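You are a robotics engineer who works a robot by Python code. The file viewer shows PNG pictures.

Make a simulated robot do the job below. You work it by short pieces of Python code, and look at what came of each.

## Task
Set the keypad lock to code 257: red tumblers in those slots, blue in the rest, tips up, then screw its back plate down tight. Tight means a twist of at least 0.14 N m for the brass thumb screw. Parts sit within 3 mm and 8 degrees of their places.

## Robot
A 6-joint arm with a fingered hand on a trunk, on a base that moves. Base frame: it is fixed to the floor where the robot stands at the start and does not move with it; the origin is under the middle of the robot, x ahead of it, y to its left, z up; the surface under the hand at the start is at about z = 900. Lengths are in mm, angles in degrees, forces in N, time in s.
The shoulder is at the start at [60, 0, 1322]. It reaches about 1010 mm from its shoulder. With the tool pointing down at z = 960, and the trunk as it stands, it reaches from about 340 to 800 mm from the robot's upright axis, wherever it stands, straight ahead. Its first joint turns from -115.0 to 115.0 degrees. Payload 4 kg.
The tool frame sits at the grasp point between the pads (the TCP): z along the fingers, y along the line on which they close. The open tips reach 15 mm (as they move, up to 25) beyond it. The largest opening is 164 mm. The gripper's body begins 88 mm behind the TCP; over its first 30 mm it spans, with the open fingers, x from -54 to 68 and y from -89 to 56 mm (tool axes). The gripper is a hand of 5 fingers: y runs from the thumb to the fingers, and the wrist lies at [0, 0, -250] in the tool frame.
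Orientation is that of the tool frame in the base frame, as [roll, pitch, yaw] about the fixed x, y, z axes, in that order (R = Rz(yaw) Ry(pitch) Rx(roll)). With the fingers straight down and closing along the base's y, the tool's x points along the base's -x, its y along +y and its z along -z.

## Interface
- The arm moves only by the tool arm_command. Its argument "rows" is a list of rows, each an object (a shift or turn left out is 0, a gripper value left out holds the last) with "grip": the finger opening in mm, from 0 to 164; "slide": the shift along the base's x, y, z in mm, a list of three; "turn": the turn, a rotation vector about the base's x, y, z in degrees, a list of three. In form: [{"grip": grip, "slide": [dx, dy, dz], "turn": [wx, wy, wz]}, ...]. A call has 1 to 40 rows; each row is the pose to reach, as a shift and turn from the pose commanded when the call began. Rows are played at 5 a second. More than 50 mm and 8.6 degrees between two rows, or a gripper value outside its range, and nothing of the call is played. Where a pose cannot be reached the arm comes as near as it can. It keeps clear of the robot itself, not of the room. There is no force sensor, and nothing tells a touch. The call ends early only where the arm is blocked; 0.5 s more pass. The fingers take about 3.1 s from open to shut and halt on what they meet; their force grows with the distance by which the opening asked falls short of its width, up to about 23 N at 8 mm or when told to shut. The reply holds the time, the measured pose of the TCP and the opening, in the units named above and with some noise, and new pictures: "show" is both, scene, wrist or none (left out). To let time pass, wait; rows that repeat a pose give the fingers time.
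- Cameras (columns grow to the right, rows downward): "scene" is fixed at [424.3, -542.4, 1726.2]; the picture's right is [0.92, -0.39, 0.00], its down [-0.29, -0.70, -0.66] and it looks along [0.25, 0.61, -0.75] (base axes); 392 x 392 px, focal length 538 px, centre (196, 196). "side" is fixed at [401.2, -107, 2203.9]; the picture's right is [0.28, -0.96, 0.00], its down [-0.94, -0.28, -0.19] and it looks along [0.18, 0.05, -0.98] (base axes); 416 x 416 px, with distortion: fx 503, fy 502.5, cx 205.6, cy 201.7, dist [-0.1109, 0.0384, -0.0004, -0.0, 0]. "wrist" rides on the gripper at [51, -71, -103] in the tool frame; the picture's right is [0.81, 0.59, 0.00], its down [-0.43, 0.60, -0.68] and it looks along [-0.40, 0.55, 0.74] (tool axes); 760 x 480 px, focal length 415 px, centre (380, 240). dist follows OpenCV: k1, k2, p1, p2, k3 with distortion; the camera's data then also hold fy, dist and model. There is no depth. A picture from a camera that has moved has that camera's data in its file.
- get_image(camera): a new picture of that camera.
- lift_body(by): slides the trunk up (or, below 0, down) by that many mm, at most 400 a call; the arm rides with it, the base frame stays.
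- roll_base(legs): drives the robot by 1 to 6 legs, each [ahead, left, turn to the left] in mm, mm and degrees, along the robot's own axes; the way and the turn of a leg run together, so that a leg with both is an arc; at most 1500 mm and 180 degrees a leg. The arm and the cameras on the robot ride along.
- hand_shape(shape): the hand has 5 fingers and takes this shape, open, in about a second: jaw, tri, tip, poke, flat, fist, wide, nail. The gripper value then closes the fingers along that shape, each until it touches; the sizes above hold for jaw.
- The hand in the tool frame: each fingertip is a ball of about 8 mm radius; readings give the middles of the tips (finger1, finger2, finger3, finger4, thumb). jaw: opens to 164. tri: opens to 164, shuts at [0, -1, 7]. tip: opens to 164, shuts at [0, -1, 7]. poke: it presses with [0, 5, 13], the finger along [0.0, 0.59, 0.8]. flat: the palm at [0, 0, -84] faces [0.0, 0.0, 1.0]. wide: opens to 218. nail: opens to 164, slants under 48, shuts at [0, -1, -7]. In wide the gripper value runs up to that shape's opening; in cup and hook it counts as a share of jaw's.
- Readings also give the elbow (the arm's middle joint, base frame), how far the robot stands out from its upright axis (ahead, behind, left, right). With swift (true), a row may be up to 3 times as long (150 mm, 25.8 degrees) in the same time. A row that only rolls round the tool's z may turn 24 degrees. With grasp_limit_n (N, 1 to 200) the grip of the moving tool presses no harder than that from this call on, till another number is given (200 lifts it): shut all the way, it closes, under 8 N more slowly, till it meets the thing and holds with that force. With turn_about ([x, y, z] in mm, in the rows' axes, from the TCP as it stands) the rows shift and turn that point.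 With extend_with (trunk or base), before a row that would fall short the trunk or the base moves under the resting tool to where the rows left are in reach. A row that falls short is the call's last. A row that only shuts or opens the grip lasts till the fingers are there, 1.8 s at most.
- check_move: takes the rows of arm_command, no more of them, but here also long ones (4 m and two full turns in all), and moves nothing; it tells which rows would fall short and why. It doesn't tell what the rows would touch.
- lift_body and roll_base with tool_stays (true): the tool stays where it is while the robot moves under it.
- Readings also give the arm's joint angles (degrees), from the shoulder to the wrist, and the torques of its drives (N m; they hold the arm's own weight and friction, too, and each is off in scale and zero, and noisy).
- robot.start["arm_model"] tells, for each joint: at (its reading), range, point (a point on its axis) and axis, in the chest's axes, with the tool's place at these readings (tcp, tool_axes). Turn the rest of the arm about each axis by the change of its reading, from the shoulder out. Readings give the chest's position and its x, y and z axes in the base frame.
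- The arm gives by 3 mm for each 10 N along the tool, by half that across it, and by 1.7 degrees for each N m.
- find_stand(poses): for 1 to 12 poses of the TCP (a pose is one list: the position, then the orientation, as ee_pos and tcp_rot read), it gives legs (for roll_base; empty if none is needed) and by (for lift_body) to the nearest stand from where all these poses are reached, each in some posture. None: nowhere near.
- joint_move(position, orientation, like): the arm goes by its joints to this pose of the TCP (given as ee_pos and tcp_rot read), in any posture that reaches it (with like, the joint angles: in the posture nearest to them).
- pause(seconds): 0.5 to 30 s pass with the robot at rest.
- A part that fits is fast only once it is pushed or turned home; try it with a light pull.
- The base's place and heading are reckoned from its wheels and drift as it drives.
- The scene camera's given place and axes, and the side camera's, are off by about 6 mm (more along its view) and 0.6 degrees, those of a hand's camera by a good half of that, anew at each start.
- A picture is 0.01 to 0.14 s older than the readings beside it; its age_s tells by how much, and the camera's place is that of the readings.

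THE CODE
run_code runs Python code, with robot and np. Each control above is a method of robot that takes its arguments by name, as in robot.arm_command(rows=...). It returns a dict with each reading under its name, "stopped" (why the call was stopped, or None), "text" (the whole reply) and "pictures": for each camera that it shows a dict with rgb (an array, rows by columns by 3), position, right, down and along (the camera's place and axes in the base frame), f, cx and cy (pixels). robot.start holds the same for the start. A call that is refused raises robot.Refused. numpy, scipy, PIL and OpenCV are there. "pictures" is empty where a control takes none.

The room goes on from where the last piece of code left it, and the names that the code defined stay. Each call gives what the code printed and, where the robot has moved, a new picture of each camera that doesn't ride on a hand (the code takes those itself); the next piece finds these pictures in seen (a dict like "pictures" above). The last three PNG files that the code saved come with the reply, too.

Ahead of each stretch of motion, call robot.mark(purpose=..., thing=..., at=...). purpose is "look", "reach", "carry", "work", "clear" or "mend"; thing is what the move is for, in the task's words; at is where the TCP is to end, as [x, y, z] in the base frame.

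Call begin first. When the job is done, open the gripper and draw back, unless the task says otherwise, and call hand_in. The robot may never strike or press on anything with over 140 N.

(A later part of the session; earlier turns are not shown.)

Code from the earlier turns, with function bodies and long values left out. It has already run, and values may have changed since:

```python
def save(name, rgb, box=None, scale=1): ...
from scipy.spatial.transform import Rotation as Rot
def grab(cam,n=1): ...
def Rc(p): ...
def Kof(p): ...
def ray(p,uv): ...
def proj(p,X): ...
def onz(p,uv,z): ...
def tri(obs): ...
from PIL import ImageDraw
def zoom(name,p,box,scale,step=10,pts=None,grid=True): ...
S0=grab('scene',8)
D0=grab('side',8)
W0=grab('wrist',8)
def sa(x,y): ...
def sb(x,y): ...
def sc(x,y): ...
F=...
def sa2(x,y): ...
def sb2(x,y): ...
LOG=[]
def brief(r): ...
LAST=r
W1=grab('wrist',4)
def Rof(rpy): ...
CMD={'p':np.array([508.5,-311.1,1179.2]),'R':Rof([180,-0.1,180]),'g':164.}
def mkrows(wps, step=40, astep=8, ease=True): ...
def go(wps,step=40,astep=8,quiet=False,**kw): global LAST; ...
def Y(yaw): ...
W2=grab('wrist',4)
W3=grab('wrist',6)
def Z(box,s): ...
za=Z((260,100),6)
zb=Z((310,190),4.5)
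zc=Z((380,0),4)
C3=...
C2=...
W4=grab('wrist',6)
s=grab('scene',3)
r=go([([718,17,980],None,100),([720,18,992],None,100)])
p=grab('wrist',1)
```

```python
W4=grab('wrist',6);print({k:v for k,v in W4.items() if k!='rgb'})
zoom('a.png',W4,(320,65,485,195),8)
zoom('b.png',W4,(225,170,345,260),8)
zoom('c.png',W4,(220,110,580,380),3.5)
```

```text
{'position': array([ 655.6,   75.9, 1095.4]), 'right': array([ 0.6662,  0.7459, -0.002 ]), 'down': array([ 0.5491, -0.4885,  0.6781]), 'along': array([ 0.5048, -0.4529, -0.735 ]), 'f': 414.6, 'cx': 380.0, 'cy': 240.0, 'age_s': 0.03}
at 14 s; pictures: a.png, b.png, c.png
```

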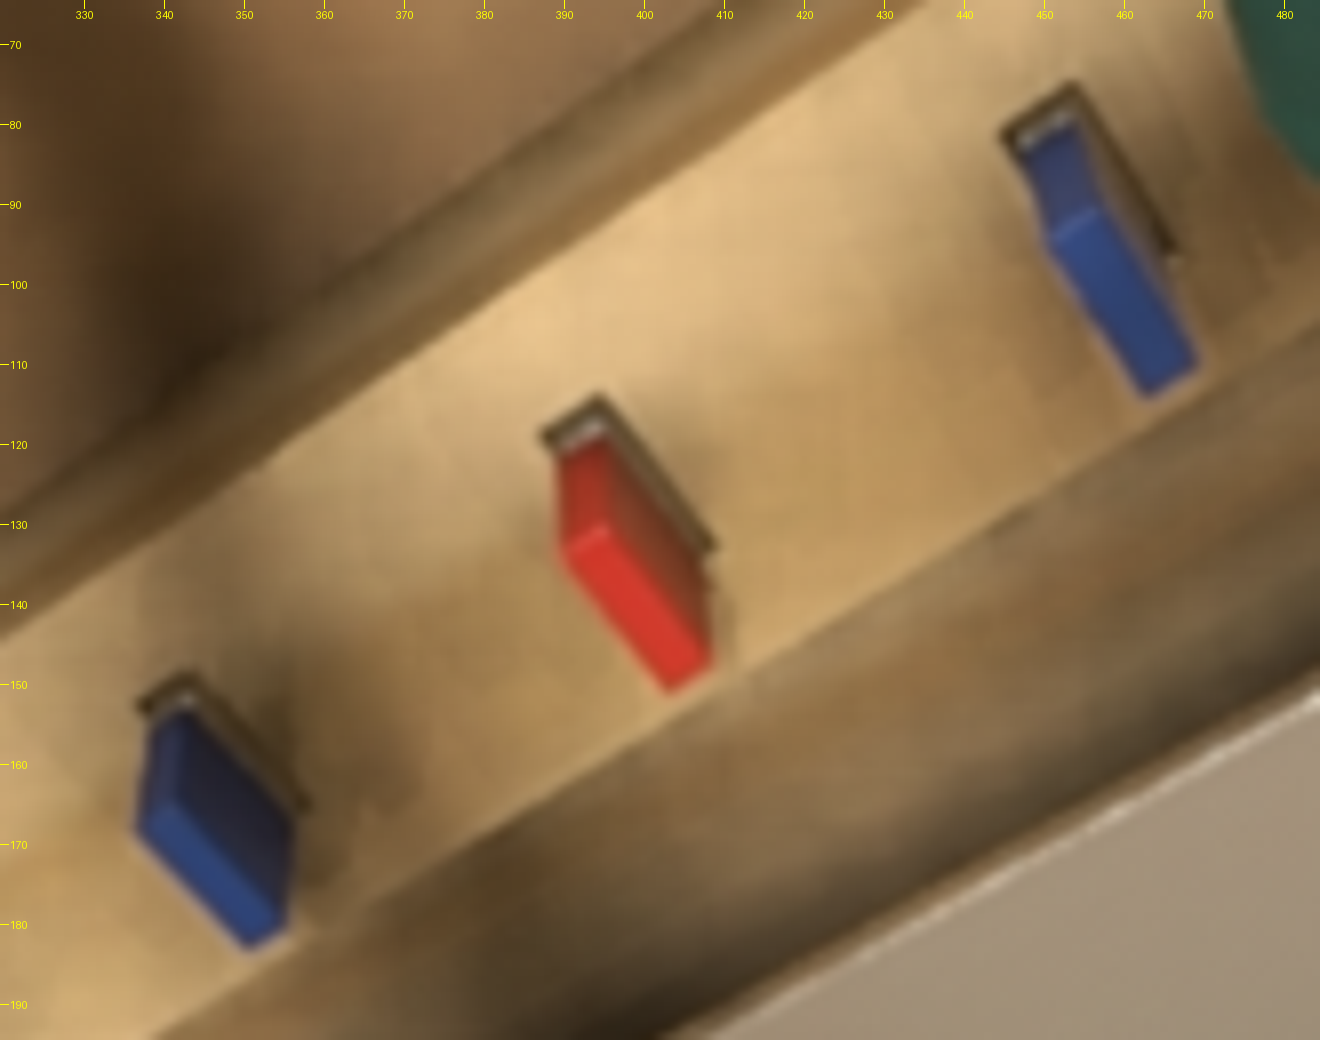

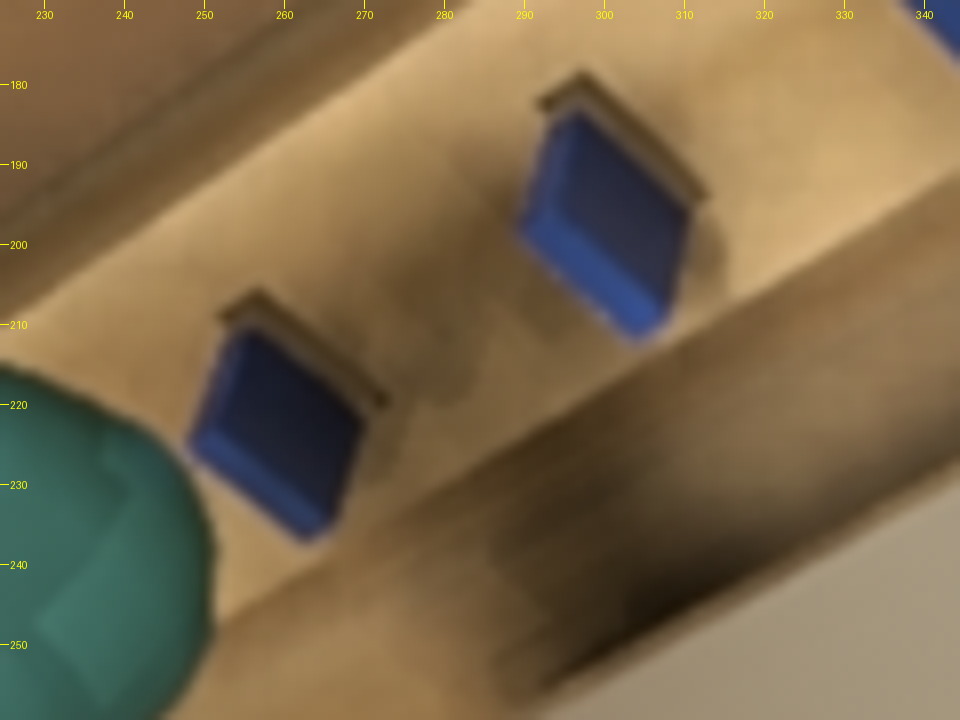

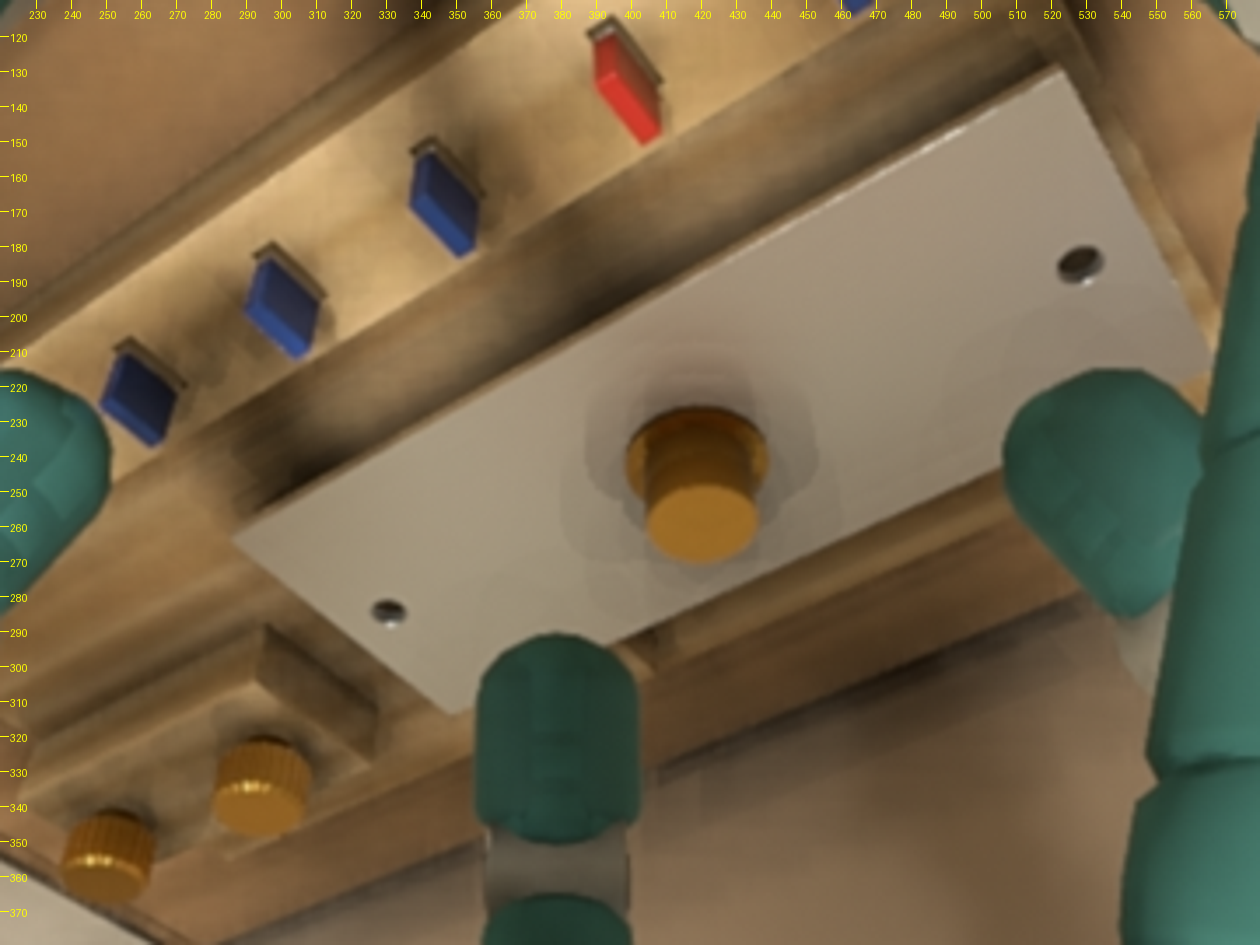

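```python
from scipy.optimize import least_squares
VIEW={'S0':S0,'D0':D0,'W0':W0,'W1':W1,'W2':W2,'W3':W3,'W4':W4}
OBS=[]
def add(v,k,uv,s=0.5): OBS.append((v,k,np.array(uv,float),s))
for k,(a,b,c) in F.items():
    s=0.35 if k[0] in 'hp' or k in C3 else 0.7
    add('S0',k,a,s);add('D0',k,b,s);add('W0',k,c,s*1.3)
def quadc(q):
    q=[np.array([a[0],a[1],1.]) for a in q];x=np.cross(np.cross(q[0],q[2]),np.cross(q[1],q[3]));return x[:2]/x[2]
for k in C3: add('W3',k,za(*quadc(C3[k])),0.35)
for k in C2: add('W2',k,zc(*quadc(C2[k])),0.35)
z1=Z((240,190),4.5)
for k,uv in dict(s1=(914,488),s2=(875,437),s3=(835,381),s4=(792,324),s5=(990,461),s6=(952,407),s7=(914,351),s8=(873,293),hR=(781,270),hL=(997,569),pR=(328,461),pcNR=(394,401),pcFR=(229,465)).items(): add('W1',k,z1(*uv),0.4)
for k,uv in dict(knob=(448,617),sc1=(185,436),sc2=(79,343),t7=(343,243),t6=(411,312),t5=(472,377),t4=(530,439),t3=(583,496),t2=(634,550),t1=(681,602),t0=(727,650)).items(): add('W1',k,z1(*uv),0.8)
add('W3','hL',Z((420,20),6)(468,666),.35);add('W3','hR',Z((200,190),6)(333,485),.35)
for k,uv in dict(t7=(118,668),t5=(420,535),t4=(596,467),t3=(782,385),sc1=(568,830)).items(): add('W3',k,zb(*uv),0.8)
for k,uv in dict(r3a=(730,299),r3b=(754,285),r4a=(549,381),r4b=(572,368),r5a=(385,457),r5b=(405,446),pcNR=(594,547),pcFR=(766,717),pR=(738,622)).items(): add('W3',k,zb(*uv),0.5)
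for k,uv in dict(t7=(205,922),t6=(340,853),t5=(485,780),t4=(641,703),t3=(810,618),sc1=(548,1092),sc2=(364,1168)).items(): add('W2',k,zc(*uv),0.8)
for k,uv in dict(r3a=(759,560),r3b=(783,545),r4a=(596,647),r4b=(620,633),r5a=(444,726),r5b=(465,714),pcNR=(597,828),pR=(703,903),hR=(68,504)).items(): add('W2',k,zc(*uv),0.5)
z4a=Z((320,65),8);z4b=Z((225,170),8);z4c=Z((220,110),3.5)
TC4={'t0':[z4a(*u) for u in [(1047,234),(1098,205),(1200,364),(1147,400)]],'t1':[z4a(*u) for u in [(563,546),(605,522),(714,663),(669,695)]],'t2':[z4a(*u) for u in [(132,828),(170,802),(288,929),(249,953)]],
't3':[z4b(*u) for u in [(517,230),(551,207),(670,322),(638,345)]],'t4':[z4b(*u) for u in [(185,444),(216,422),(337,525),(308,546)]]}
for k,q in TC4.items(): add('W4',k,quadc(q),0.4)
for k,uv in dict(r3a=(534,103),r3b=(583,68),r4a=(216,317),r4b=(259,286)).items(): add('W4',k,z4b(*uv),0.5)
for k,uv in dict(pL=(1081,265),pR=(389,612),knob=(702,524),sc1=(260,813),sc2=(105,883),pcNR=(232,541),pcFR=(452,714)).items(): add('W4',k,z4c(*uv),0.5)
CAMT=np.array([51,-71,-103.]);CAMR=np.array([[0.8087,0.5883,0],[-0.4340,0.5966,-0.6750],[-0.3971,0.5459,0.7377]])
def ortho(M):
    u,s,vt=np.linalg.svd(M);return u@vt
def adjust(p,mount,d):
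    # mount: [t(3) in camera axes, r(3) deg in camera axes], d: per-view [t world, r world deg]
    q=dict(p);R=ortho(Rc(p)).T
    pos=p['position']+R@mount[:3]+d[:3]
    R2=Rot.from_rotvec(d[3:],degrees=True).as_matrix()@R@Rot.from_rotvec(mount[3:],degrees=True).as_matrix()
    q.update(position=pos,right=R2[:,0],down=R2[:,1],along=R2[:,2]);return q
def bundle(extra=None,verbose=True):
    keys=sorted({o[1] for o in OBS});vs=list(VIEW)
    X0=np.array([tri([(VIEW[v],uv) for v,kk,uv,s in OBS if kk==k])[0] for k in keys])
    def unpack(x):
        m=x[:6];pp=x[6:8];D=x[8:8+6*len(vs)].reshape(-1,6);X=x[8+6*len(vs):].reshape(-1,3);return m,pp,D,X
    byv={v:[o for o in OBS if o[0]==v] for v in vs}
    def cams(m,D): return {v:adjust(VIEW[v],m if v[0]=='W' else np.zeros(6),D[i]) for i,v in enumerate(vs)}
    def res(x):
        m,pp,D,X=unpack(x);out=[m[:3]/2.5,m[3:]/0.3,pp/0.5];C=cams(m,D)
        for i,v in enumerate(vs):
            if v[0]!='W': out+= [D[i,:3]/6,D[i,3:]/0.5]
            elif v=='W0': out+= [D[i,:3]/np.array([3,3,0.6]),D[i,3:]/0.15]
            else: out+=[D[i,:3]/0.5,D[i,3:]/0.1]
            if byv[v]:
                uv=proj(C[v],X[[keys.index(o[1]) for o in byv[v]]])+(pp if v[0]=='W' else -0.5)
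                out.append(((uv-np.array([o[2] for o in byv[v]]))/np.array([o[3] for o in byv[v]])[:,None]).ravel())
        if extra: out.append(extra(m,pp,C,dict(zip(keys,X))))
        return np.concatenate(out)
    x0=np.concatenate([np.zeros(8+6*len(vs)),X0.ravel()])
    s=least_squares(res,x0,loss='soft_l1',f_scale=2)
    m,pp,D,X=unpack(s.x)
    cov=np.linalg.inv(s.jac.T@s.jac)
    if verbose:
        print('rms',np.sqrt(np.mean(s.fun**2)).round(2),'mount',m.round(2),'+-',np.sqrt(np.diag(cov))[:6].round(2),'pp',pp.round(2))
        for i,v in enumerate(vs): print(v,D[i].round(2))
    return m,pp,cams(m,D),dict(zip(keys,X))
MOUNT,PP,CAMS,MAP=bundle()
for k,X in MAP.items(): print(k,X.round(1))
for k,q in TC4.items():
    P=np.array([onz(CAMS['W4'],u-PP,MAP[k][2]) for u in q]);print(k,np.linalg.norm(P-np.roll(P,1,0),axis=1).round(1))
```

```text
rms 0.45 mount [ 0.98  0.61  1.54 -0.03 -0.14 -0.23] +- [1.09 1.97 1.85 0.14 0.16 0.16] pp [-0.08 -0.06]
S0 [-1.53 -3.84  2.45 -0.11  0.14  0.02]
D0 [ 0.66  0.4   1.58  0.12 -0.08  0.13]
W0 [ 0.16  0.7   0.   -0.01  0.01  0.05]
W1 [-0.02  0.03  0.08  0.01 -0.07  0.05]
W2 [-0.19  0.09  0.09 -0.05 -0.02  0.03]
W3 [ 0.71 -0.12  0.29 -0.01 -0.08 -0.01]
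W4 [-0.39  0.01 -0.56  0.11  0.14 -0.09]
hL [624.5  23.7 962.1]
hR [ 610.7 -109.8  962.6]
knob [792.8 -17.3 931.8]
pL [799.9  49.3 916.4]
pR [786.  -83.5 916.7]
pcFR [815.6 -96.9 915.5]
pcNR [754.3 -90.9 915.6]
r3a [716.8 -40.3 918.2]
r3b [717.1 -36.1 917.8]
r4a [713.9 -70.1 918. ]
r4b [714.1 -65.6 918. ]
r5a [ 711. -100.  918.]
r5b [710.6 -95.4 918.6]
s1 [632.8  -6.8 949.5]
s2 [630.2 -31.6 949.9]
s3 [627.5 -56.6 949.7]
s4 [625.2 -81.5 949.9]
s5 [609.6  -4.5 949.7]
s6 [607.2 -29.5 949.3]
s7 [604.8 -54.4 949.6]
s8 [602.1 -79.2 949.9]
sc1 [ 797.  -129.6  933.8]
sc2 [ 792.4 -173.2  933.8]
t0 [732.3  50.5 930.8]
t1 [729.1  20.8 930.7]
t2 [726.3  -9.2 931. ]
t3 [723.2 -38.7 931.4]
t4 [720.2 -68.2 931.3]
t5 [717.1 -98.  930.8]
t6 [ 714.1 -127.7  930.9]
t7 [ 711.  -157.6  931.4]
t0 [10.8  2.8 10.5  3.2]
t1 [10.9  2.6 10.6  3.2]
t2 [10.7  2.9 10.8  2.9]
t3 [10.9  2.9 10.8  2.9]
t4 [10.9  3.  10.8  3. ]
at 14 s; pictures: none, as the robot has not moved
```

```python
robot.mark(purpose='reach',thing='red tumbler',at=[729,21,952])
r=go([([729,20.8,987],None,50,5),([729,20.8,952],None,22,4)]);brief(r)
W5=grab('wrist',6);save('c.png',W5['rgb'],scale=1.6);print({k:v for k,v in W5.items() if k!='rgb'})
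zoom('a.png',W5,(300,120,460,300),6)
```

```text
cmd [729.   20.8 952. ] got [729.3, 20.4, 952.5] [-180.0, 0.2, 84.2] grip 28.6 t 16.6 chest [103.0, 11.0, 1320.7]
stopped None
t 16.6
ee_pos [729.3, 20.4, 952.5]
tcp_rot [-180.0, 0.2, 84.2]
grip_width 28.6
fingertips [[21.4, -7.7, 6.7], [13.7, 18.3, 5.9], [-13.4, 18.2, 6.3], [-21.5, -7.2, 7.4], [0.1, -21.9, 5.9]]
joint angles [-1.1, 51.4, 0.0, 93.3, -0.2, 35.2, 7.0]
joint torques [0.9, -24.03, 0.33, -6.58, 0.18, -0.47, -0.16]
robot x, y, heading [102.5, 8.7, -0.1]
chest position [103.0, 11.0, 1320.7]
{'position': array([ 660.9,   79.2, 1054.5]), 'right': array([6.660e-01, 7.459e-01, 1.000e-04]), 'down': array([ 0.5474, -0.4889,  0.6792]), 'along': array([ 0.5066, -0.4523, -0.734 ]), 'f': 414.6, 'cx': 380.0, 'cy': 240.0, 'age_s': 0.021}
at 17 s; pictures: scene, side, c.png, a.png
```

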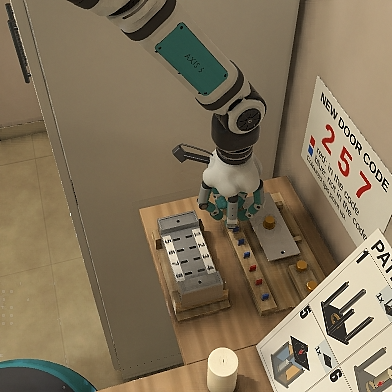

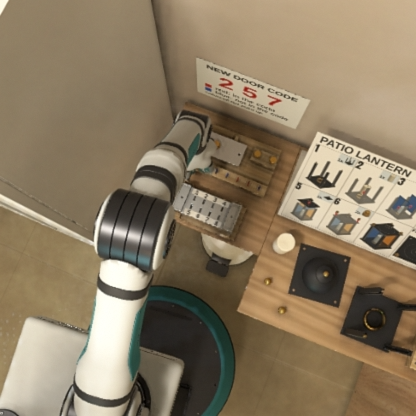

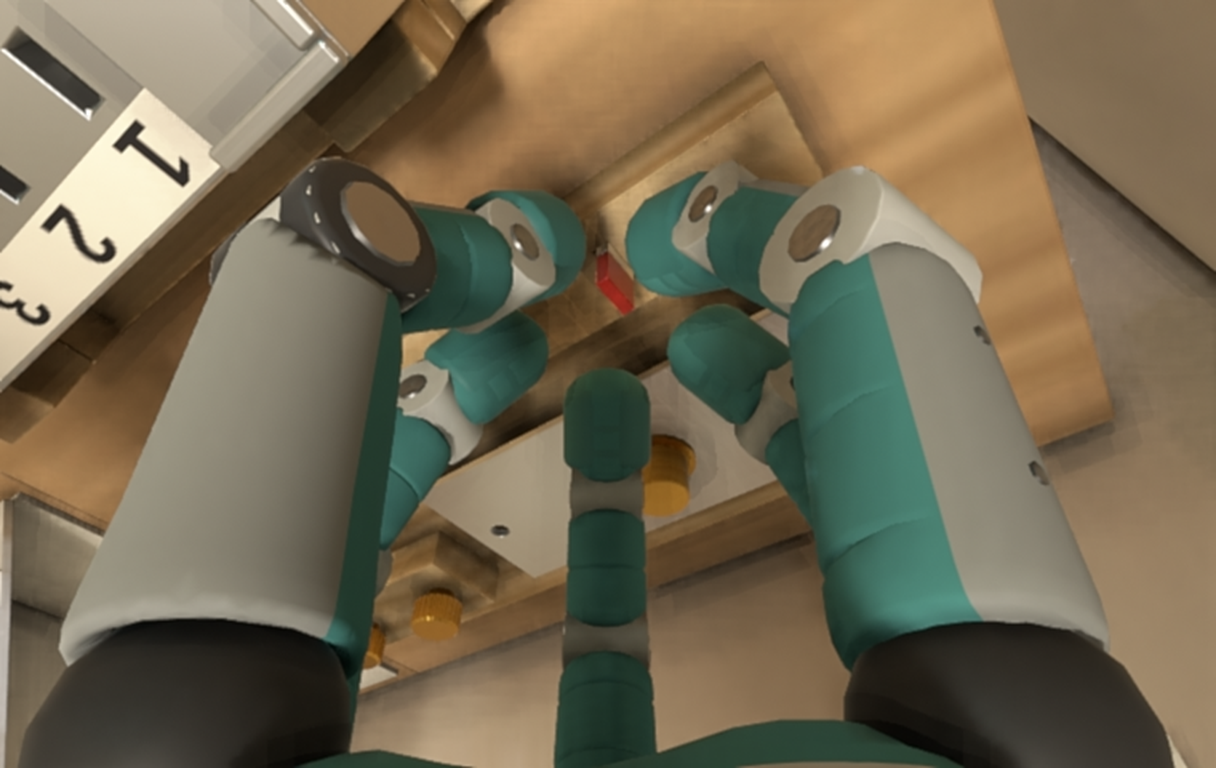

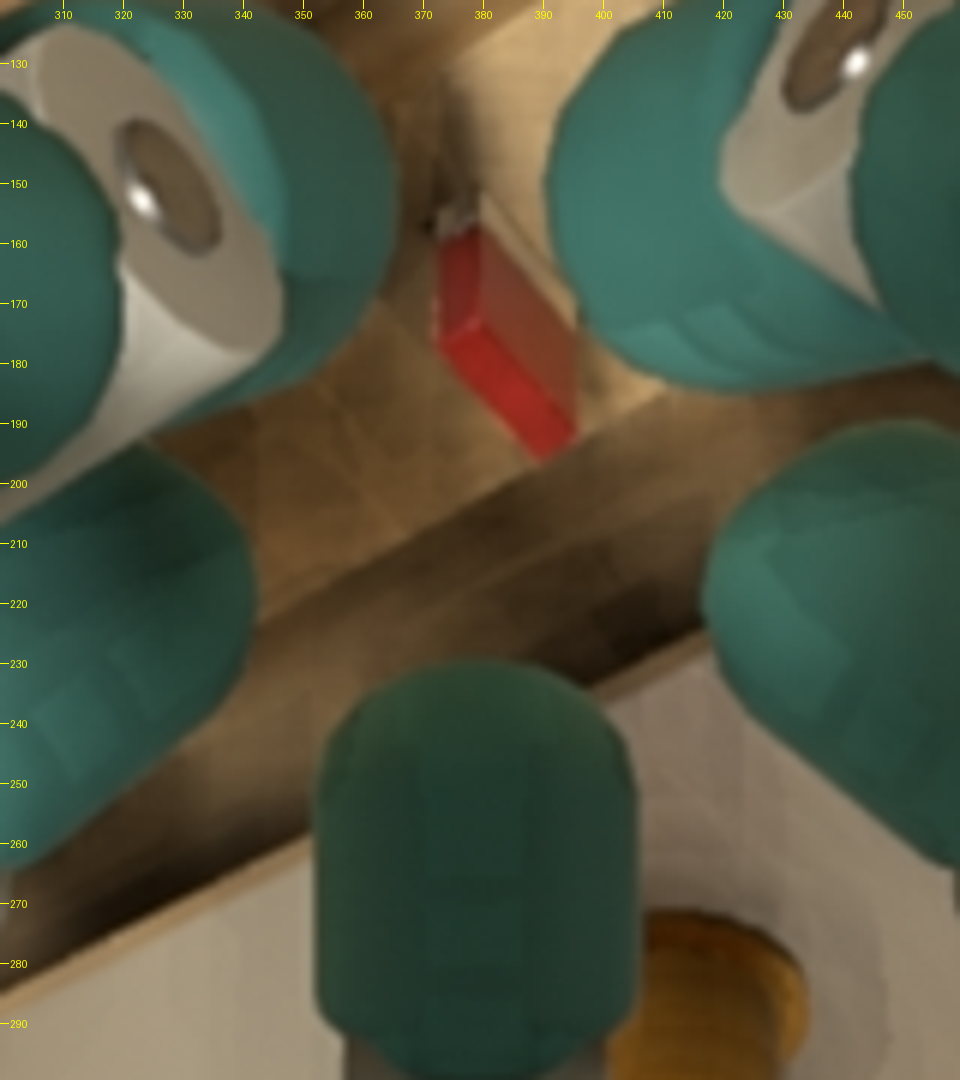

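```python
def tool_from_cam(p):
    # nominal mount
    Rt=ortho(Rc(p)).T@ortho(CAMR)  # tool axes in base (columns)
    return p['position']-Rt@CAMT, Rot.from_matrix(Rt)
def camstate(tag=''):
    p=robot.get_image(camera='wrist')['pictures']['wrist'];t,R=tool_from_cam(p);print(tag,'cam-tcp',t.round(1),R.as_euler('xyz',degrees=True).round(2));return p
camstate('now')
r=robot.pause(seconds=0.5);print(r['text']);camstate('after')
for k in ['W0','W1','W2','W3','W4']:
    t,R=tool_from_cam(VIEW[k]);print(k,t.round(1),R.as_euler('xyz',degrees=True).round(2))
```

```text
now cam-tcp [726.9  21.  952. ] [179.74   0.18  84.27]
t: 17.1
ee_pos: [729.3, 20.5, 952.6]
tcp_rot: [-180.0, 0.2, 84.2]
grip_width: 24.2
shape: jaw
fingertips: [[12.2, -4.5, 4.3], [8.1, 12.6, 3.5], [-9.0, 12.1, 3.7], [-12.5, -4.5, 3.5], [0.4, -16.1, 4.6]]
joint angles: [-1.1, 51.4, 0.0, 93.3, -0.2, 35.1, 7.0]
joint torques: [1.15, -23.67, 0.5, -7.01, 0.18, -0.41, -0.2]
elbow: [463.2, 18.0, 1513.0]
trunk travel left (down, up): [-850.0, 140.0]
robot x, y, heading: [102.5, 8.7, -0.1]
stands out: [686.0, 314.0, 308.0, 308.0]
chest position: [103.0, 11.0, 1320.7]
chest axes: [[1.0, 0.0002, -0.002], [-0.0002, 1.0, -0.0009], [0.002, 0.0009, 1.0]]
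after cam-tcp [726.9  21.1 952. ] [179.72   0.18  84.28]
W0 [ 408.5 -321.2 1180.1] [1.7980e+02 6.0000e-02 1.7999e+02]
W1 [ 509.1 -310.2 1179.7] [ 1.7982e+02 -4.0000e-02 -1.7994e+02]
W2 [ 585.5  -99.6 1077. ] [1.7978e+02 1.3000e-01 8.4270e+01]
W3 [ 601.1  -15.9 1004.7] [179.93   0.4   84.28]
W4 [721.3  17.6 992.8] [179.88   0.24  84.27]
at 17 s; pictures: scene, side
```

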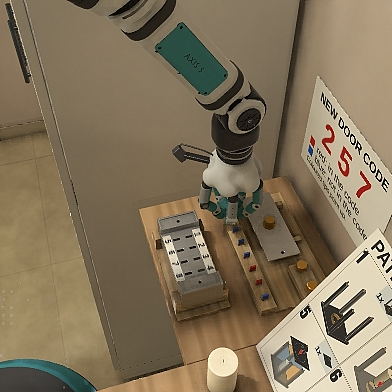

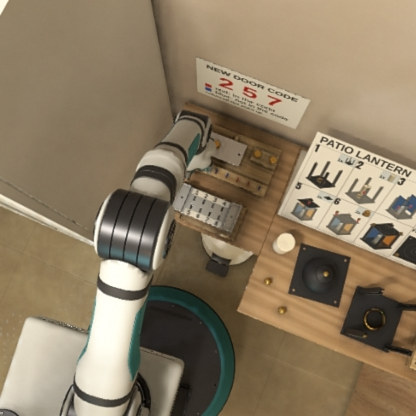

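```python
p=grab('wrist',4);save('c.png',p['rgb'],scale=1.6);W5b=p
s=grab('scene',6);zoom('a.png',s,(165,135,295,265),8)
print(robot.check_move(rows=[{'slide':[0,0,0],'grip':22}])['text'])
```

```text
every row is in reach
fingertips at the last pose, as now bent (base frame): [[726.0, 34.0, 949.0], [741.0, 28.0, 950.0], [739.0, 12.0, 950.0], [723.0, 10.0, 950.0], [712.0, 23.0, 949.0]]
at 17 s; pictures: scene, side, c.png, a.png
```

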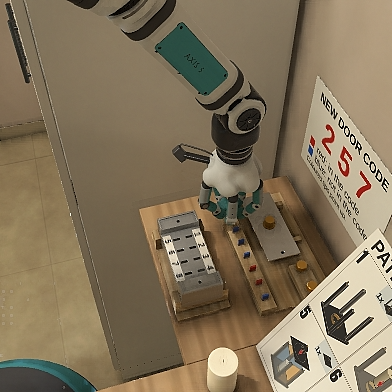

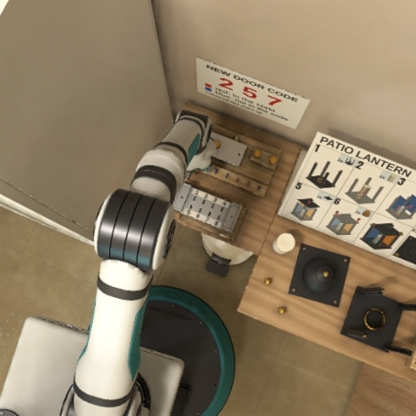

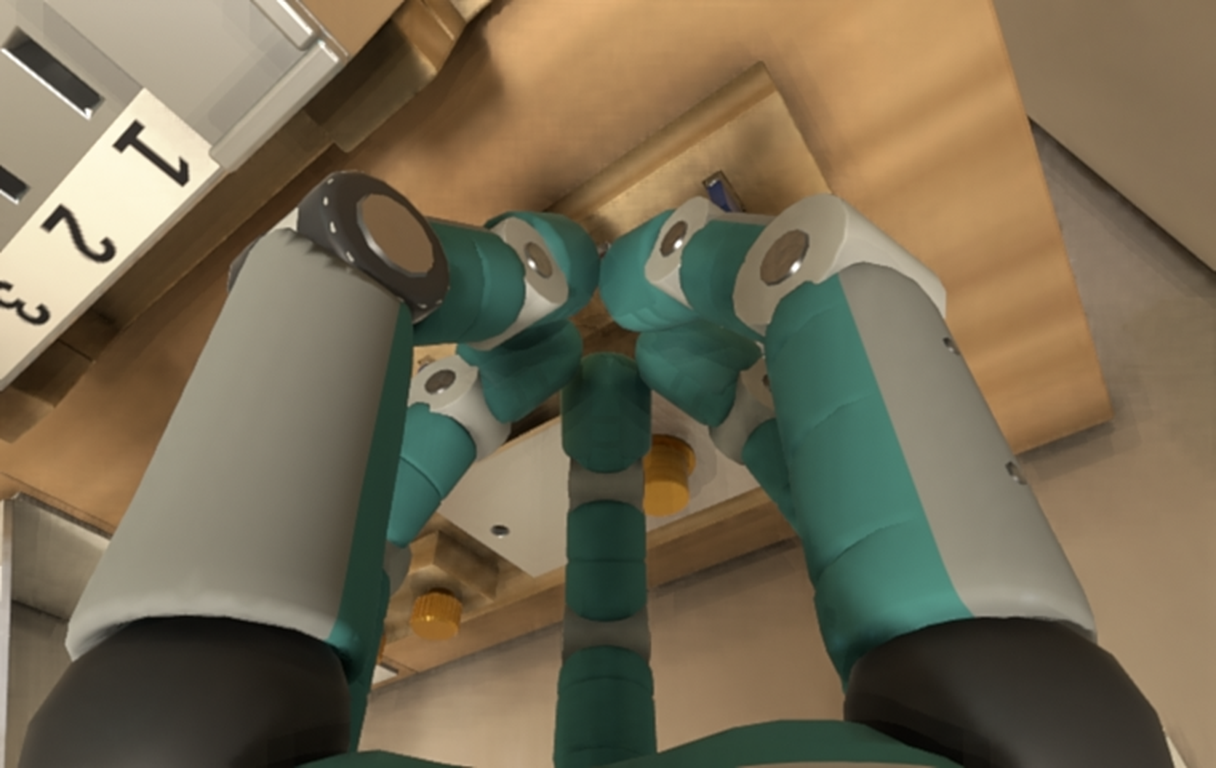

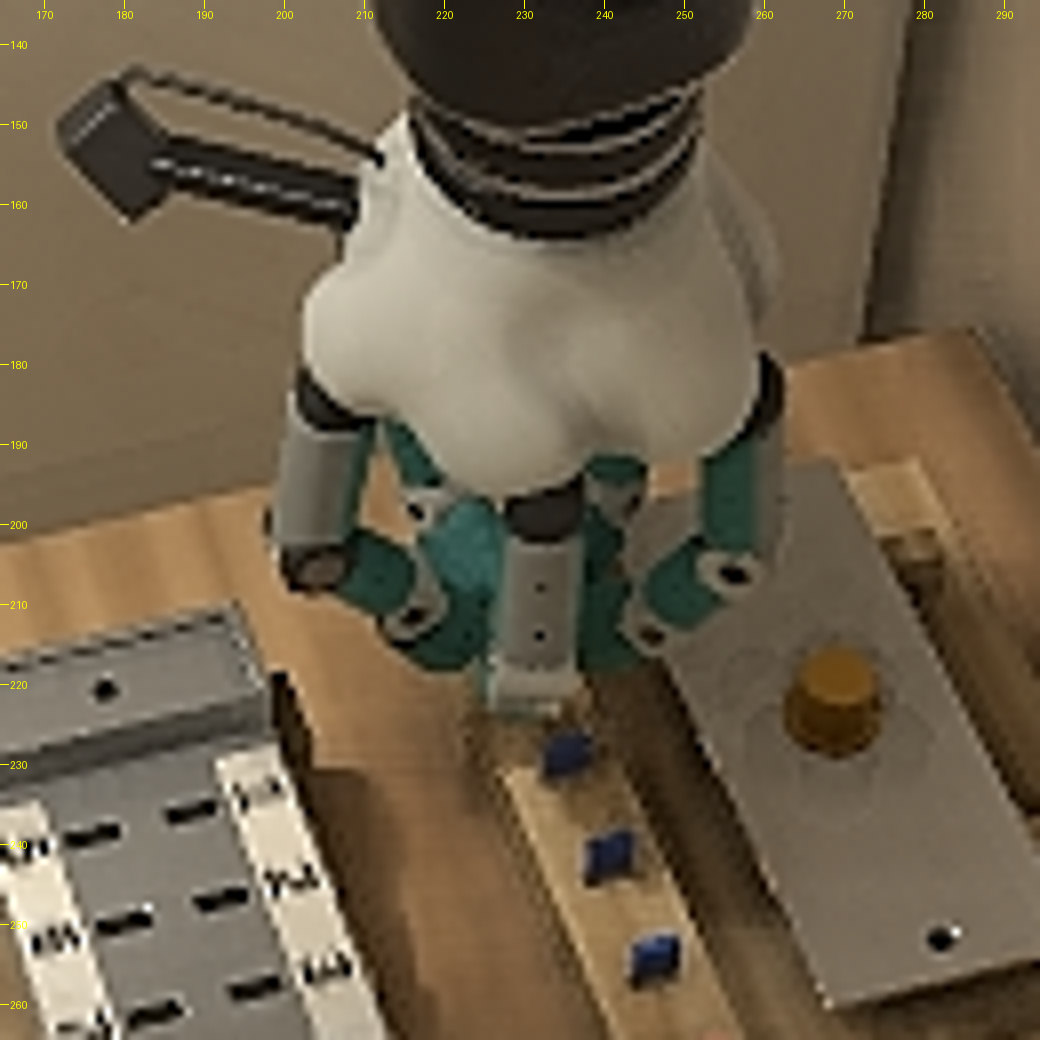

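```python
r=robot.pause(seconds=1.0);print(r['grip_width'],r['fingertips'],r['ee_pos'],r['t'])
p=camstate('after');save('c.png',p['rgb'],(230,80,530,380),3)
print([a for a in dir(robot) if not a.startswith('_')])
```

```text
21.9 [[19.0, -6.4, 6.9], [10.4, 14.1, 6.4], [-10.8, 14.6, 6.1], [-18.1, -6.5, 7.2], [-0.5, -19.3, 7.0]] [729.3, 20.5, 952.5] 18.1
after cam-tcp [726.9  21.1 952. ] [179.72   0.18  84.28]
['Refused', 'start']
at 18 s; pictures: scene, side, c.png
```

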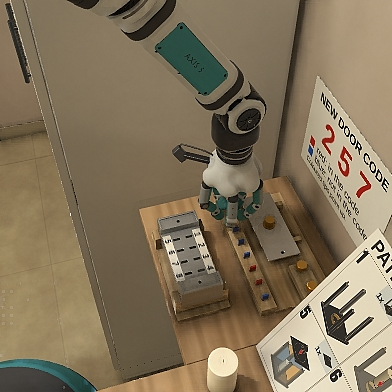

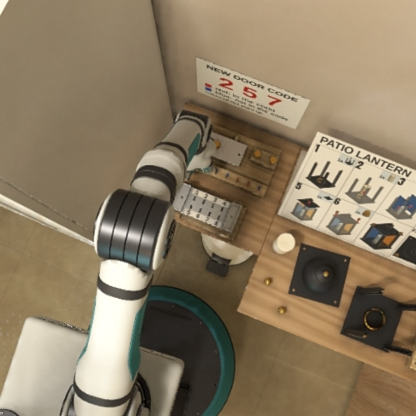

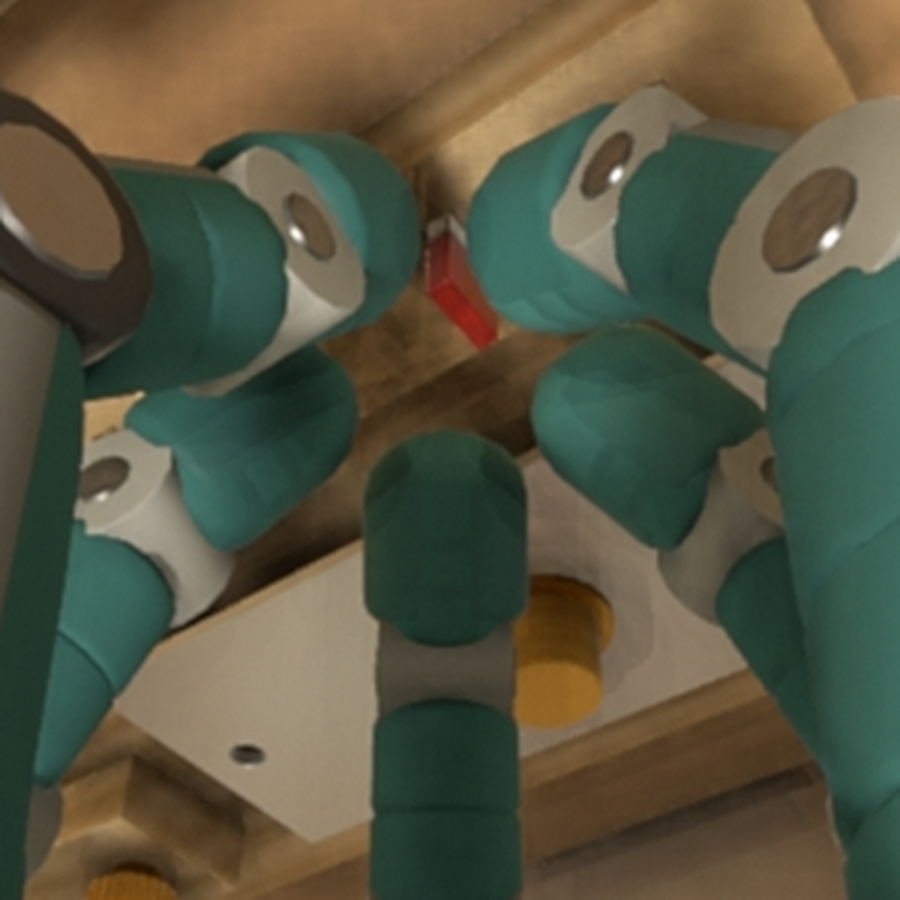

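```python
AM=robot.start['arm_model']
def fk(q,cp,ca):
    R=np.eye(3);t=np.zeros(3)
    for i in range(7):
        ax=np.array(AM['axis'][i]);
        if np.linalg.norm(ax)<0.5: continue
        Ri=Rot.from_rotvec(ax/np.linalg.norm(ax)*(q[i]-AM['at'][i]),degrees=True).as_matrix();pt=np.array(AM['point'][i])
        t=R@(pt-Ri@pt)+t;R=R@Ri
    p=R@np.array(AM['tcp'])+t;A=np.array(ca).T
    return np.array(cp)+A@p, Rot.from_matrix(A@R@np.array(AM['tool_axes']).T).as_euler('xyz',degrees=True)
for c,r in [(None,robot.start)]+LOG:
    p,e=fk(r['joint angles'],r['chest position'],r['chest axes']);print(r['ee_pos'],r['tcp_rot'],'fk',p.round(1),e.round(2),r['chest axes'][2])
zoom('a.png',W5,(0,0,220,140),6)
zoom('b.png',W5,(215,290,335,430),6)
```

```text
[408.6, -321.6, 1179.2] [180.0, -0.2, 180.0] fk [ 407.4 -320.7 1180.2] [-1.7993e+02  8.0000e-02 -1.8000e+02] [0.0008, -0.0002, 1.0]
[585.3, -97.6, 1076.5] [179.9, 0.1, 84.3] fk [ 584.   -97.8 1077. ] [1.7993e+02 1.1000e-01 8.4200e+01] [0.0013, 0.0005, 1.0]
[601.9, -15.0, 1004.5] [179.9, 0.2, 84.3] fk [ 600.9  -14.8 1005.5] [179.81   0.21  84.27] [0.0013, 0.0006, 1.0]
[719.8, 16.6, 976.9] [-177.9, 0.4, 84.8] fk [719.3  15.6 977.9] [-177.91    0.3    84.77] [-0.0007, 0.0001, 1.0]
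[719.9, 18.5, 992.0] [-180.0, 0.2, 84.3] fk [719.1  19.3 990.9] [1.7993e+02 1.7000e-01 8.4270e+01] [0.0017, 0.0008, 1.0]
[729.3, 20.4, 952.5] [-180.0, 0.2, 84.2] fk [727.1  21.3 952.5] [1.7995e+02 1.7000e-01 8.4280e+01] [0.0021, 0.0009, 1.0]
at 18 s; pictures: a.png, b.png
```

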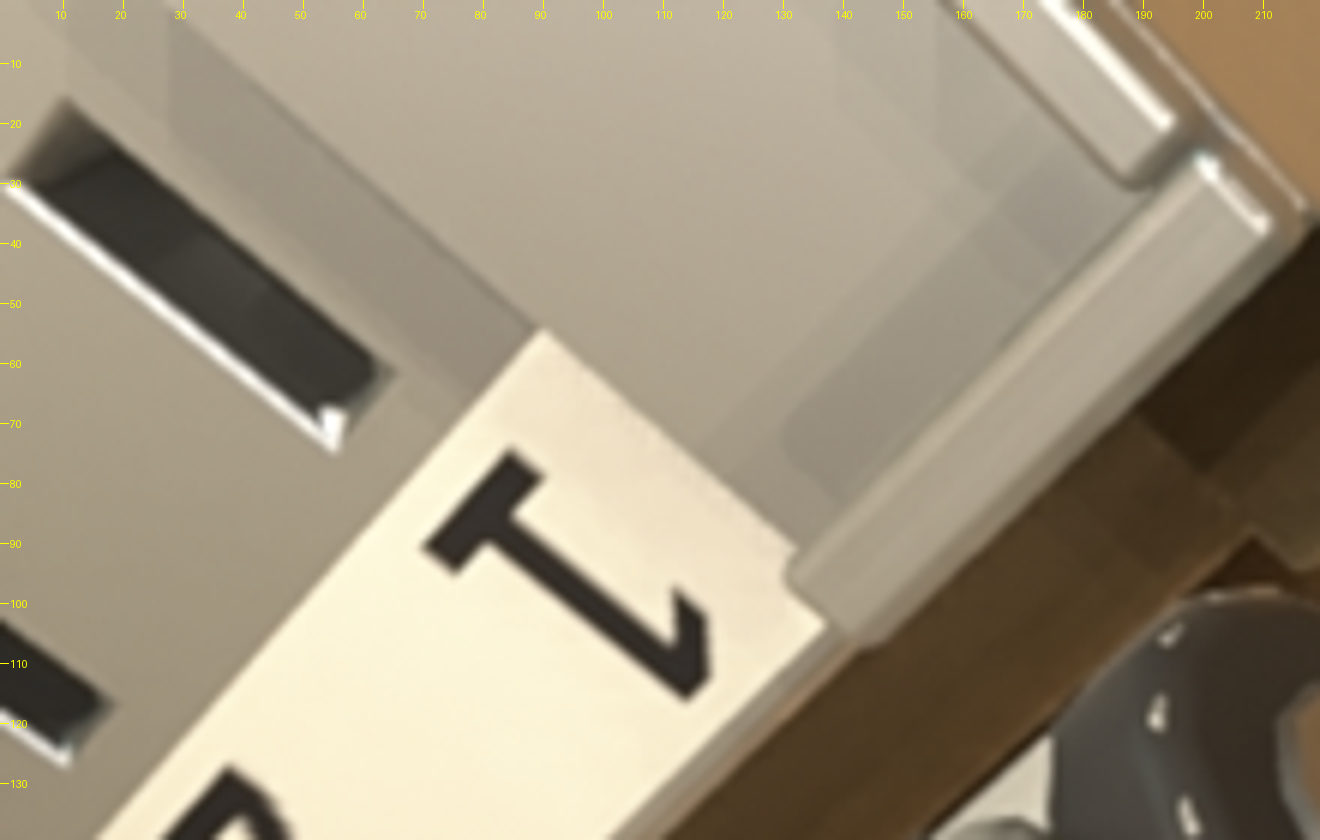

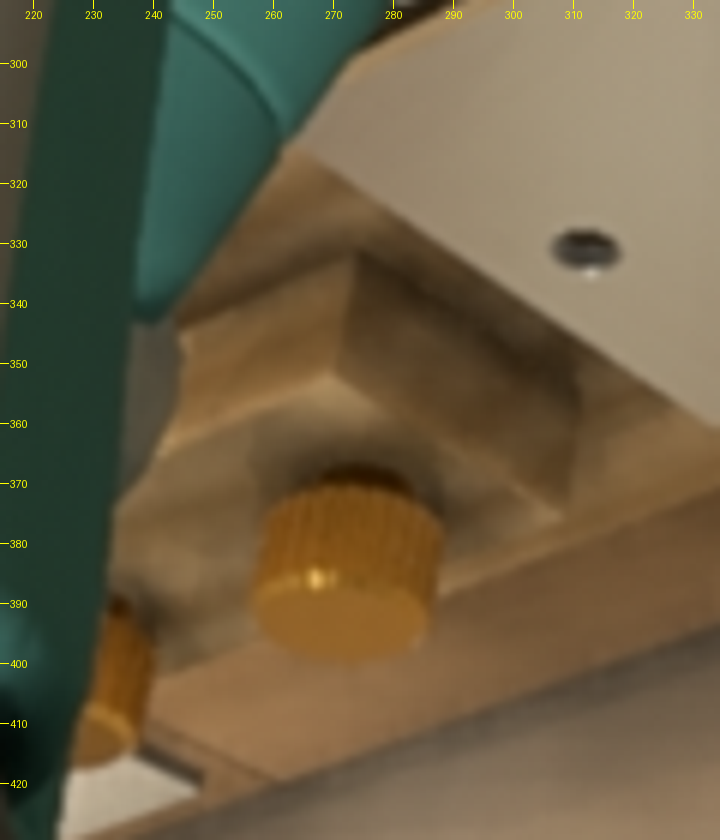

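```python
VIEW['W5']=W5
add('W5','s1',Z((0,0),6)(*quadc([(3,188),(66,96),(400,372),(335,455)])),0.6)
add('W5','pR',Z((215,290),6)(587,252),0.4);add('W5','sc1',Z((215,290),6)(340,622),0.6)
add('W5','t1',Z((300,120),6)(*quadc([(437,348),(478,318),(580,432),(540,464)])),0.4)
MOUNT,PP,CAMS,MAP=bundle()
def cam_from_tool(p,pos,rpy):
    q=dict(p);R=Rof(rpy).as_matrix();C=ortho(CAMR)@R.T
    q.update(position=np.array(pos)+R@CAMT,right=C[0],down=C[1],along=C[2]);return q
EE={'W0':([408.6,-321.6,1179.2],[180,-.2,180]),'W1':([508.4,-310.9,1178.7],[180,-.2,180]),'W2':([585.3,-97.6,1076.5],[179.9,.1,84.3]),'W3':([601.9,-15,1004.5],[179.9,.2,84.3]),'W4':([719.9,18.5,992],[180,.2,84.3]),'W5':([729.3,20.45,952.5],[180,.2,84.2])}
VIEWcam=dict(VIEW)
for k in EE: VIEW[k]=cam_from_tool(VIEWcam[k],*EE[k])
MOUNT2,PP2,CAMS2,MAP2=bundle()
VIEW=dict(VIEWcam)
for k in ['t1','s2','hL','hR']: print(k,MAP[k].round(1),MAP2[k].round(1))
```

```text
rms 0.45 mount [ 0.75  0.68  1.62  0.01 -0.09 -0.27] +- [1.03 1.95 1.85 0.13 0.14 0.15] pp [-0.09 -0.02]
S0 [-1.39 -3.83  2.41 -0.12  0.15  0.06]
D0 [ 0.49  0.16  1.55  0.12 -0.07  0.2 ]
W0 [0.21 0.66 0.01 0.   0.02 0.04]
W1 [-0.02  0.03  0.09  0.02 -0.06  0.04]
W2 [-0.24  0.11  0.   -0.04  0.    0.03]
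W3 [ 0.52 -0.09  0.21  0.01 -0.06  0.  ]
W4 [-0.58  0.3  -0.62  0.13  0.18 -0.08]
W5 [ 0.3  -0.35  0.19 -0.04 -0.05 -0.01]
rms 0.48 mount [ 1.13  2.12  2.3  -0.3  -0.32 -0.16] +- [1.05 2.11 1.96 0.14 0.15 0.15] pp [-0.13 -0.12]
S0 [-0.6  -2.32  1.66 -0.13  0.15 -0.09]
D0 [ 1.89  0.76 -0.46  0.11 -0.1   0.  ]
W0 [ 0.04  0.72  0.06 -0.   -0.03  0.07]
W1 [-0.04  0.06  0.13  0.02 -0.08  0.09]
W2 [-0.02 -0.1   0.11 -0.07 -0.04  0.01]
W3 [ 0.39 -0.2   0.05  0.01  0.   -0.02]
W4 [ 0.58 -0.08 -0.18  0.12  0.03 -0.09]
W5 [-1.44  0.32 -0.17 -0.01  0.02 -0.03]
t1 [729.   21.  930.1] [730.3  20.  931.9]
s2 [629.9 -31.6 949.6] [631.6 -32.2 951. ]
hL [624.2  23.7 961.8] [625.9  22.9 963.2]
hR [ 610.5 -109.7  962.3] [ 612.  -109.9  963.6]
at 18 s; pictures: none, as the robot has not moved
```

```python
def handcam(p,mount=None):
    m=MOUNT if mount is None else mount
    q=cam_from_tool(p,[0,0,0],[0,0,0]);return adjust(q,m,np.zeros(6))
HC=handcam(W5)
print(HC['position'],Rc(HC))
def onplane(p,uv,n,d):
    v=ray(p,uv);n=np.array(n,float);return p['position']+v*(d-n@p['position'])/(n@v)
zz=Z((230,80),3)
for name,ang,uv in [('f4 dip',198,zz(102,480)),('th dip',270,zz(310,228)),('f1 dip',342,zz(607,165)),('f1 pip',342,zz(810,220)),('th pip',270,zz(48,200))]:
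    e=np.array([np.cos(np.radians(ang)),np.sin(np.radians(ang)),0]);n=np.array([-e[1],e[0],0])
    if n@HC['position']<0:n=-n
    for w in (8,10):
        X=onplane(HC,uv-PP,n,w);print(name,w,'r',(X@e).round(1),'z',X[2].round(1))
tips=np.array([[19.0,-6.4,6.9],[10.4,14.1,6.4],[-10.8,14.6,6.1],[-18.1,-6.5,7.2],[-0.5,-19.3,7.0]])
p=grab('wrist',4);W6=p
def circ(cam,c,R,n=40):
    v=c-cam['position'];d=np.linalg.norm(v);v/=d;a=np.cross(v,[0,0,1.]);a/=np.linalg.norm(a);b=np.cross(v,a)
    th=np.linspace(0,2*np.pi,n,endpoint=False);rr=R*np.sqrt(1-(R/d)**2)
    return proj(cam,c-v*R*R/d+rr*(np.cos(th)[:,None]*a+np.sin(th)[:,None]*b))+PP
def dots(name,p,box,scale,pts,col=(255,255,0)):
    im=zoom(None,p,box,scale);d=ImageDraw.Draw(im)
    for u,v in pts:
        x=(u+0.5-box[0])*scale;y=(v+0.5-box[1])*scale;d.ellipse([x-1.5,y-1.5,x+1.5,y+1.5],fill=col)
    im.save(name)
dots('a.png',p,(280,110,480,300),6,np.vstack([circ(HC,c,8) for c in tips]))
```

```text
[  50.66333625  -69.26710125 -102.26294273] [[ 0.81011087  0.58626094  0.00430033]
 [-0.43021744  0.5994369  -0.67497286]
 [-0.398288    0.54495277  0.73783003]]
f4 dip 8 r 36.5 z -4.4
f4 dip 10 r 34.8 z -7.1
th dip 8 r 31.5 z -9.6
th dip 10 r 33.3 z -13.9
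f1 dip 8 r 34.3 z -2.5
f1 dip 10 r 35.9 z -7.2
f1 pip 8 r 49.7 z -32.9
f1 pip 10 r 50.7 z -36.2
th pip 8 r 52.7 z -35.0
th pip 10 r 53.4 z -38.1
at 18 s; pictures: a.png
```

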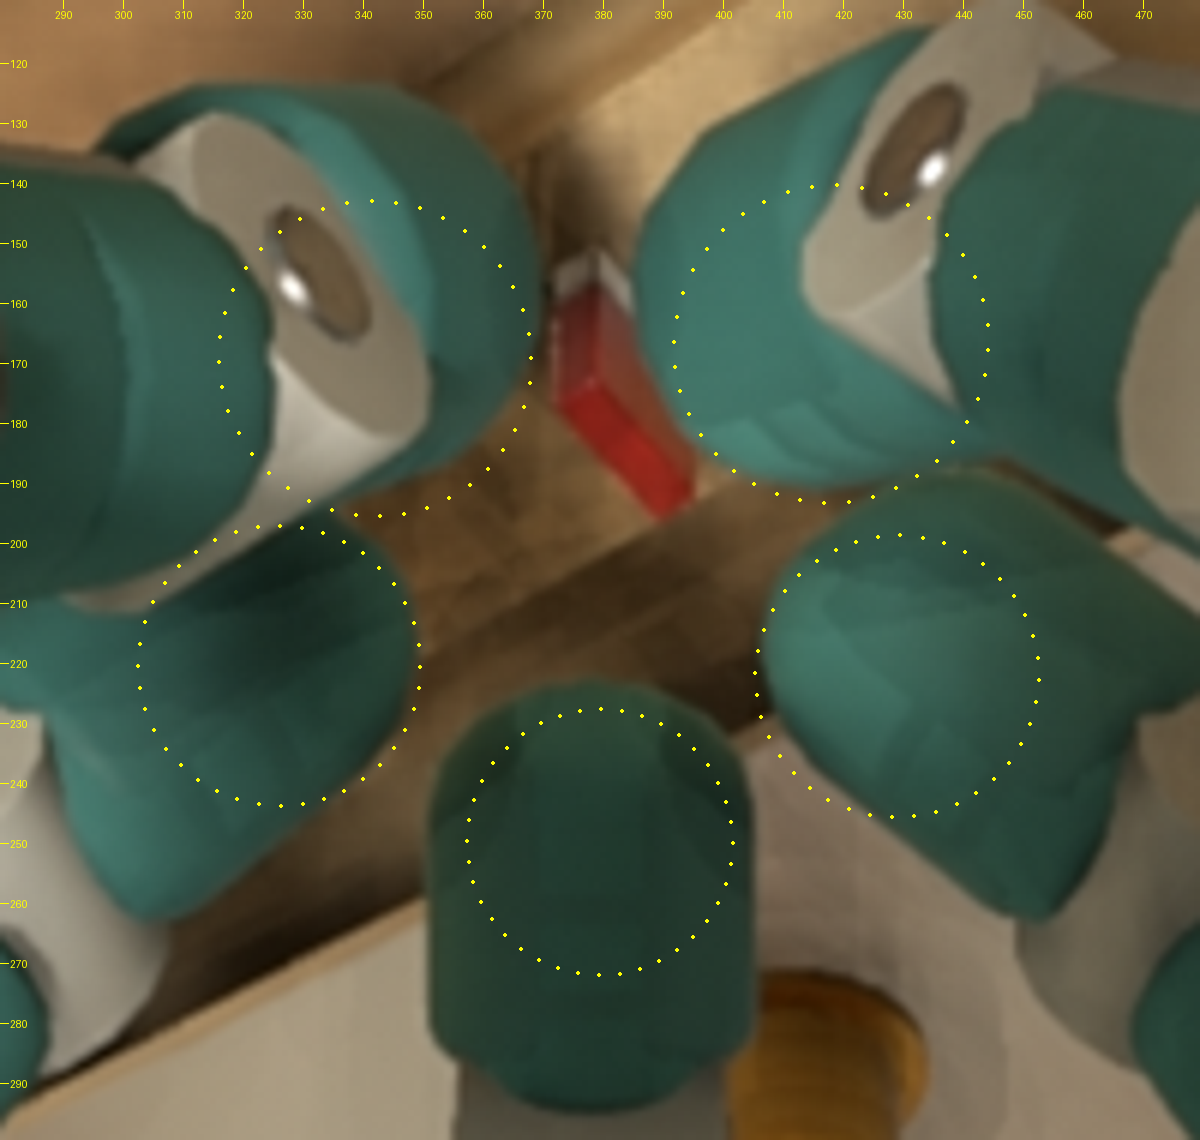

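```python
robot.mark(purpose='mend',thing='red tumbler',at=[727,21,950])
r=go([([727,21,997],None,None)])
r=robot.hand_shape(shape='tip');CMD['g']=164.;print(r['fingertips'],r['grip_width'])
def go2(pts,grip=None,**kw):
    # explicit rows: pts = list of (pos, Rot or None[, grip])
    global LAST
    p0,R0=CMD['p'],CMD['R'];rows=[];Q=R0;g=CMD['g']
    for w in pts:
        if w[1] is not None: Q=w[1]
        row={'slide':[float(x) for x in np.array(w[0],float)-p0],'turn':[float(x) for x in (Q*R0.inv()).as_rotvec(degrees=True)]}
        if len(w)>2 and w[2] is not None: row['grip']=float(w[2]);g=w[2]
        rows.append(row)
    r=robot.arm_command(rows=rows,**kw)
    CMD.update(p=np.array(pts[-1][0],float),R=Q,g=g);LAST=r;LOG.append((dict(CMD),{k:v for k,v in r.items() if k!='pictures'}))
    if r['stopped']: print('STOPPED',r['text'])
    print('cmd',CMD['p'].round(1),'got',r['ee_pos'],r['tcp_rot'],'grip',r['grip_width'],'t',r['t'],'\n tips',r['fingertips'],'\n tq',r['joint torques'])
    return r
zs=[996,995,994,993,992,991,990,989,988,987,985,982,976,968,960,954,950]
r=go2([([727,21,z],None,22) for z in zs])
camstate()
W7=grab('wrist',4);save('c.png',W7['rgb'],scale=1.6)
```

```text
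cmd [727.  21. 997.] got [725.4, 20.2, 997.7] [179.9, 0.1, 84.2] grip 21.9 t 19.0 chest [102.7, 11.0, 1320.6]
[[105.0, -33.9, -3.7], [51.6, 69.9, 7.7], [-51.2, 70.7, 8.5], [-103.7, -33.4, -2.9], [-0.5, -87.9, 6.8]] 154.4
cmd [727.  21. 950.] got [727.8, 22.3, 950.1] [-180.0, 0.2, 84.2] grip 24.0 t 23.8 
 tips [[105.8, -35.0, -4.3], [6.8, 8.3, 3.7], [-7.3, 9.5, 3.0], [-104.5, -34.6, -4.0], [-0.6, -14.4, 2.9]] 
 tq [0.61, -23.45, 0.38, -6.61, 0.13, -0.47, -0.16]
 cam-tcp [727.   22.3 951.3] [179.87   0.3   84.24]
at 24 s; pictures: scene, side, c.png
```

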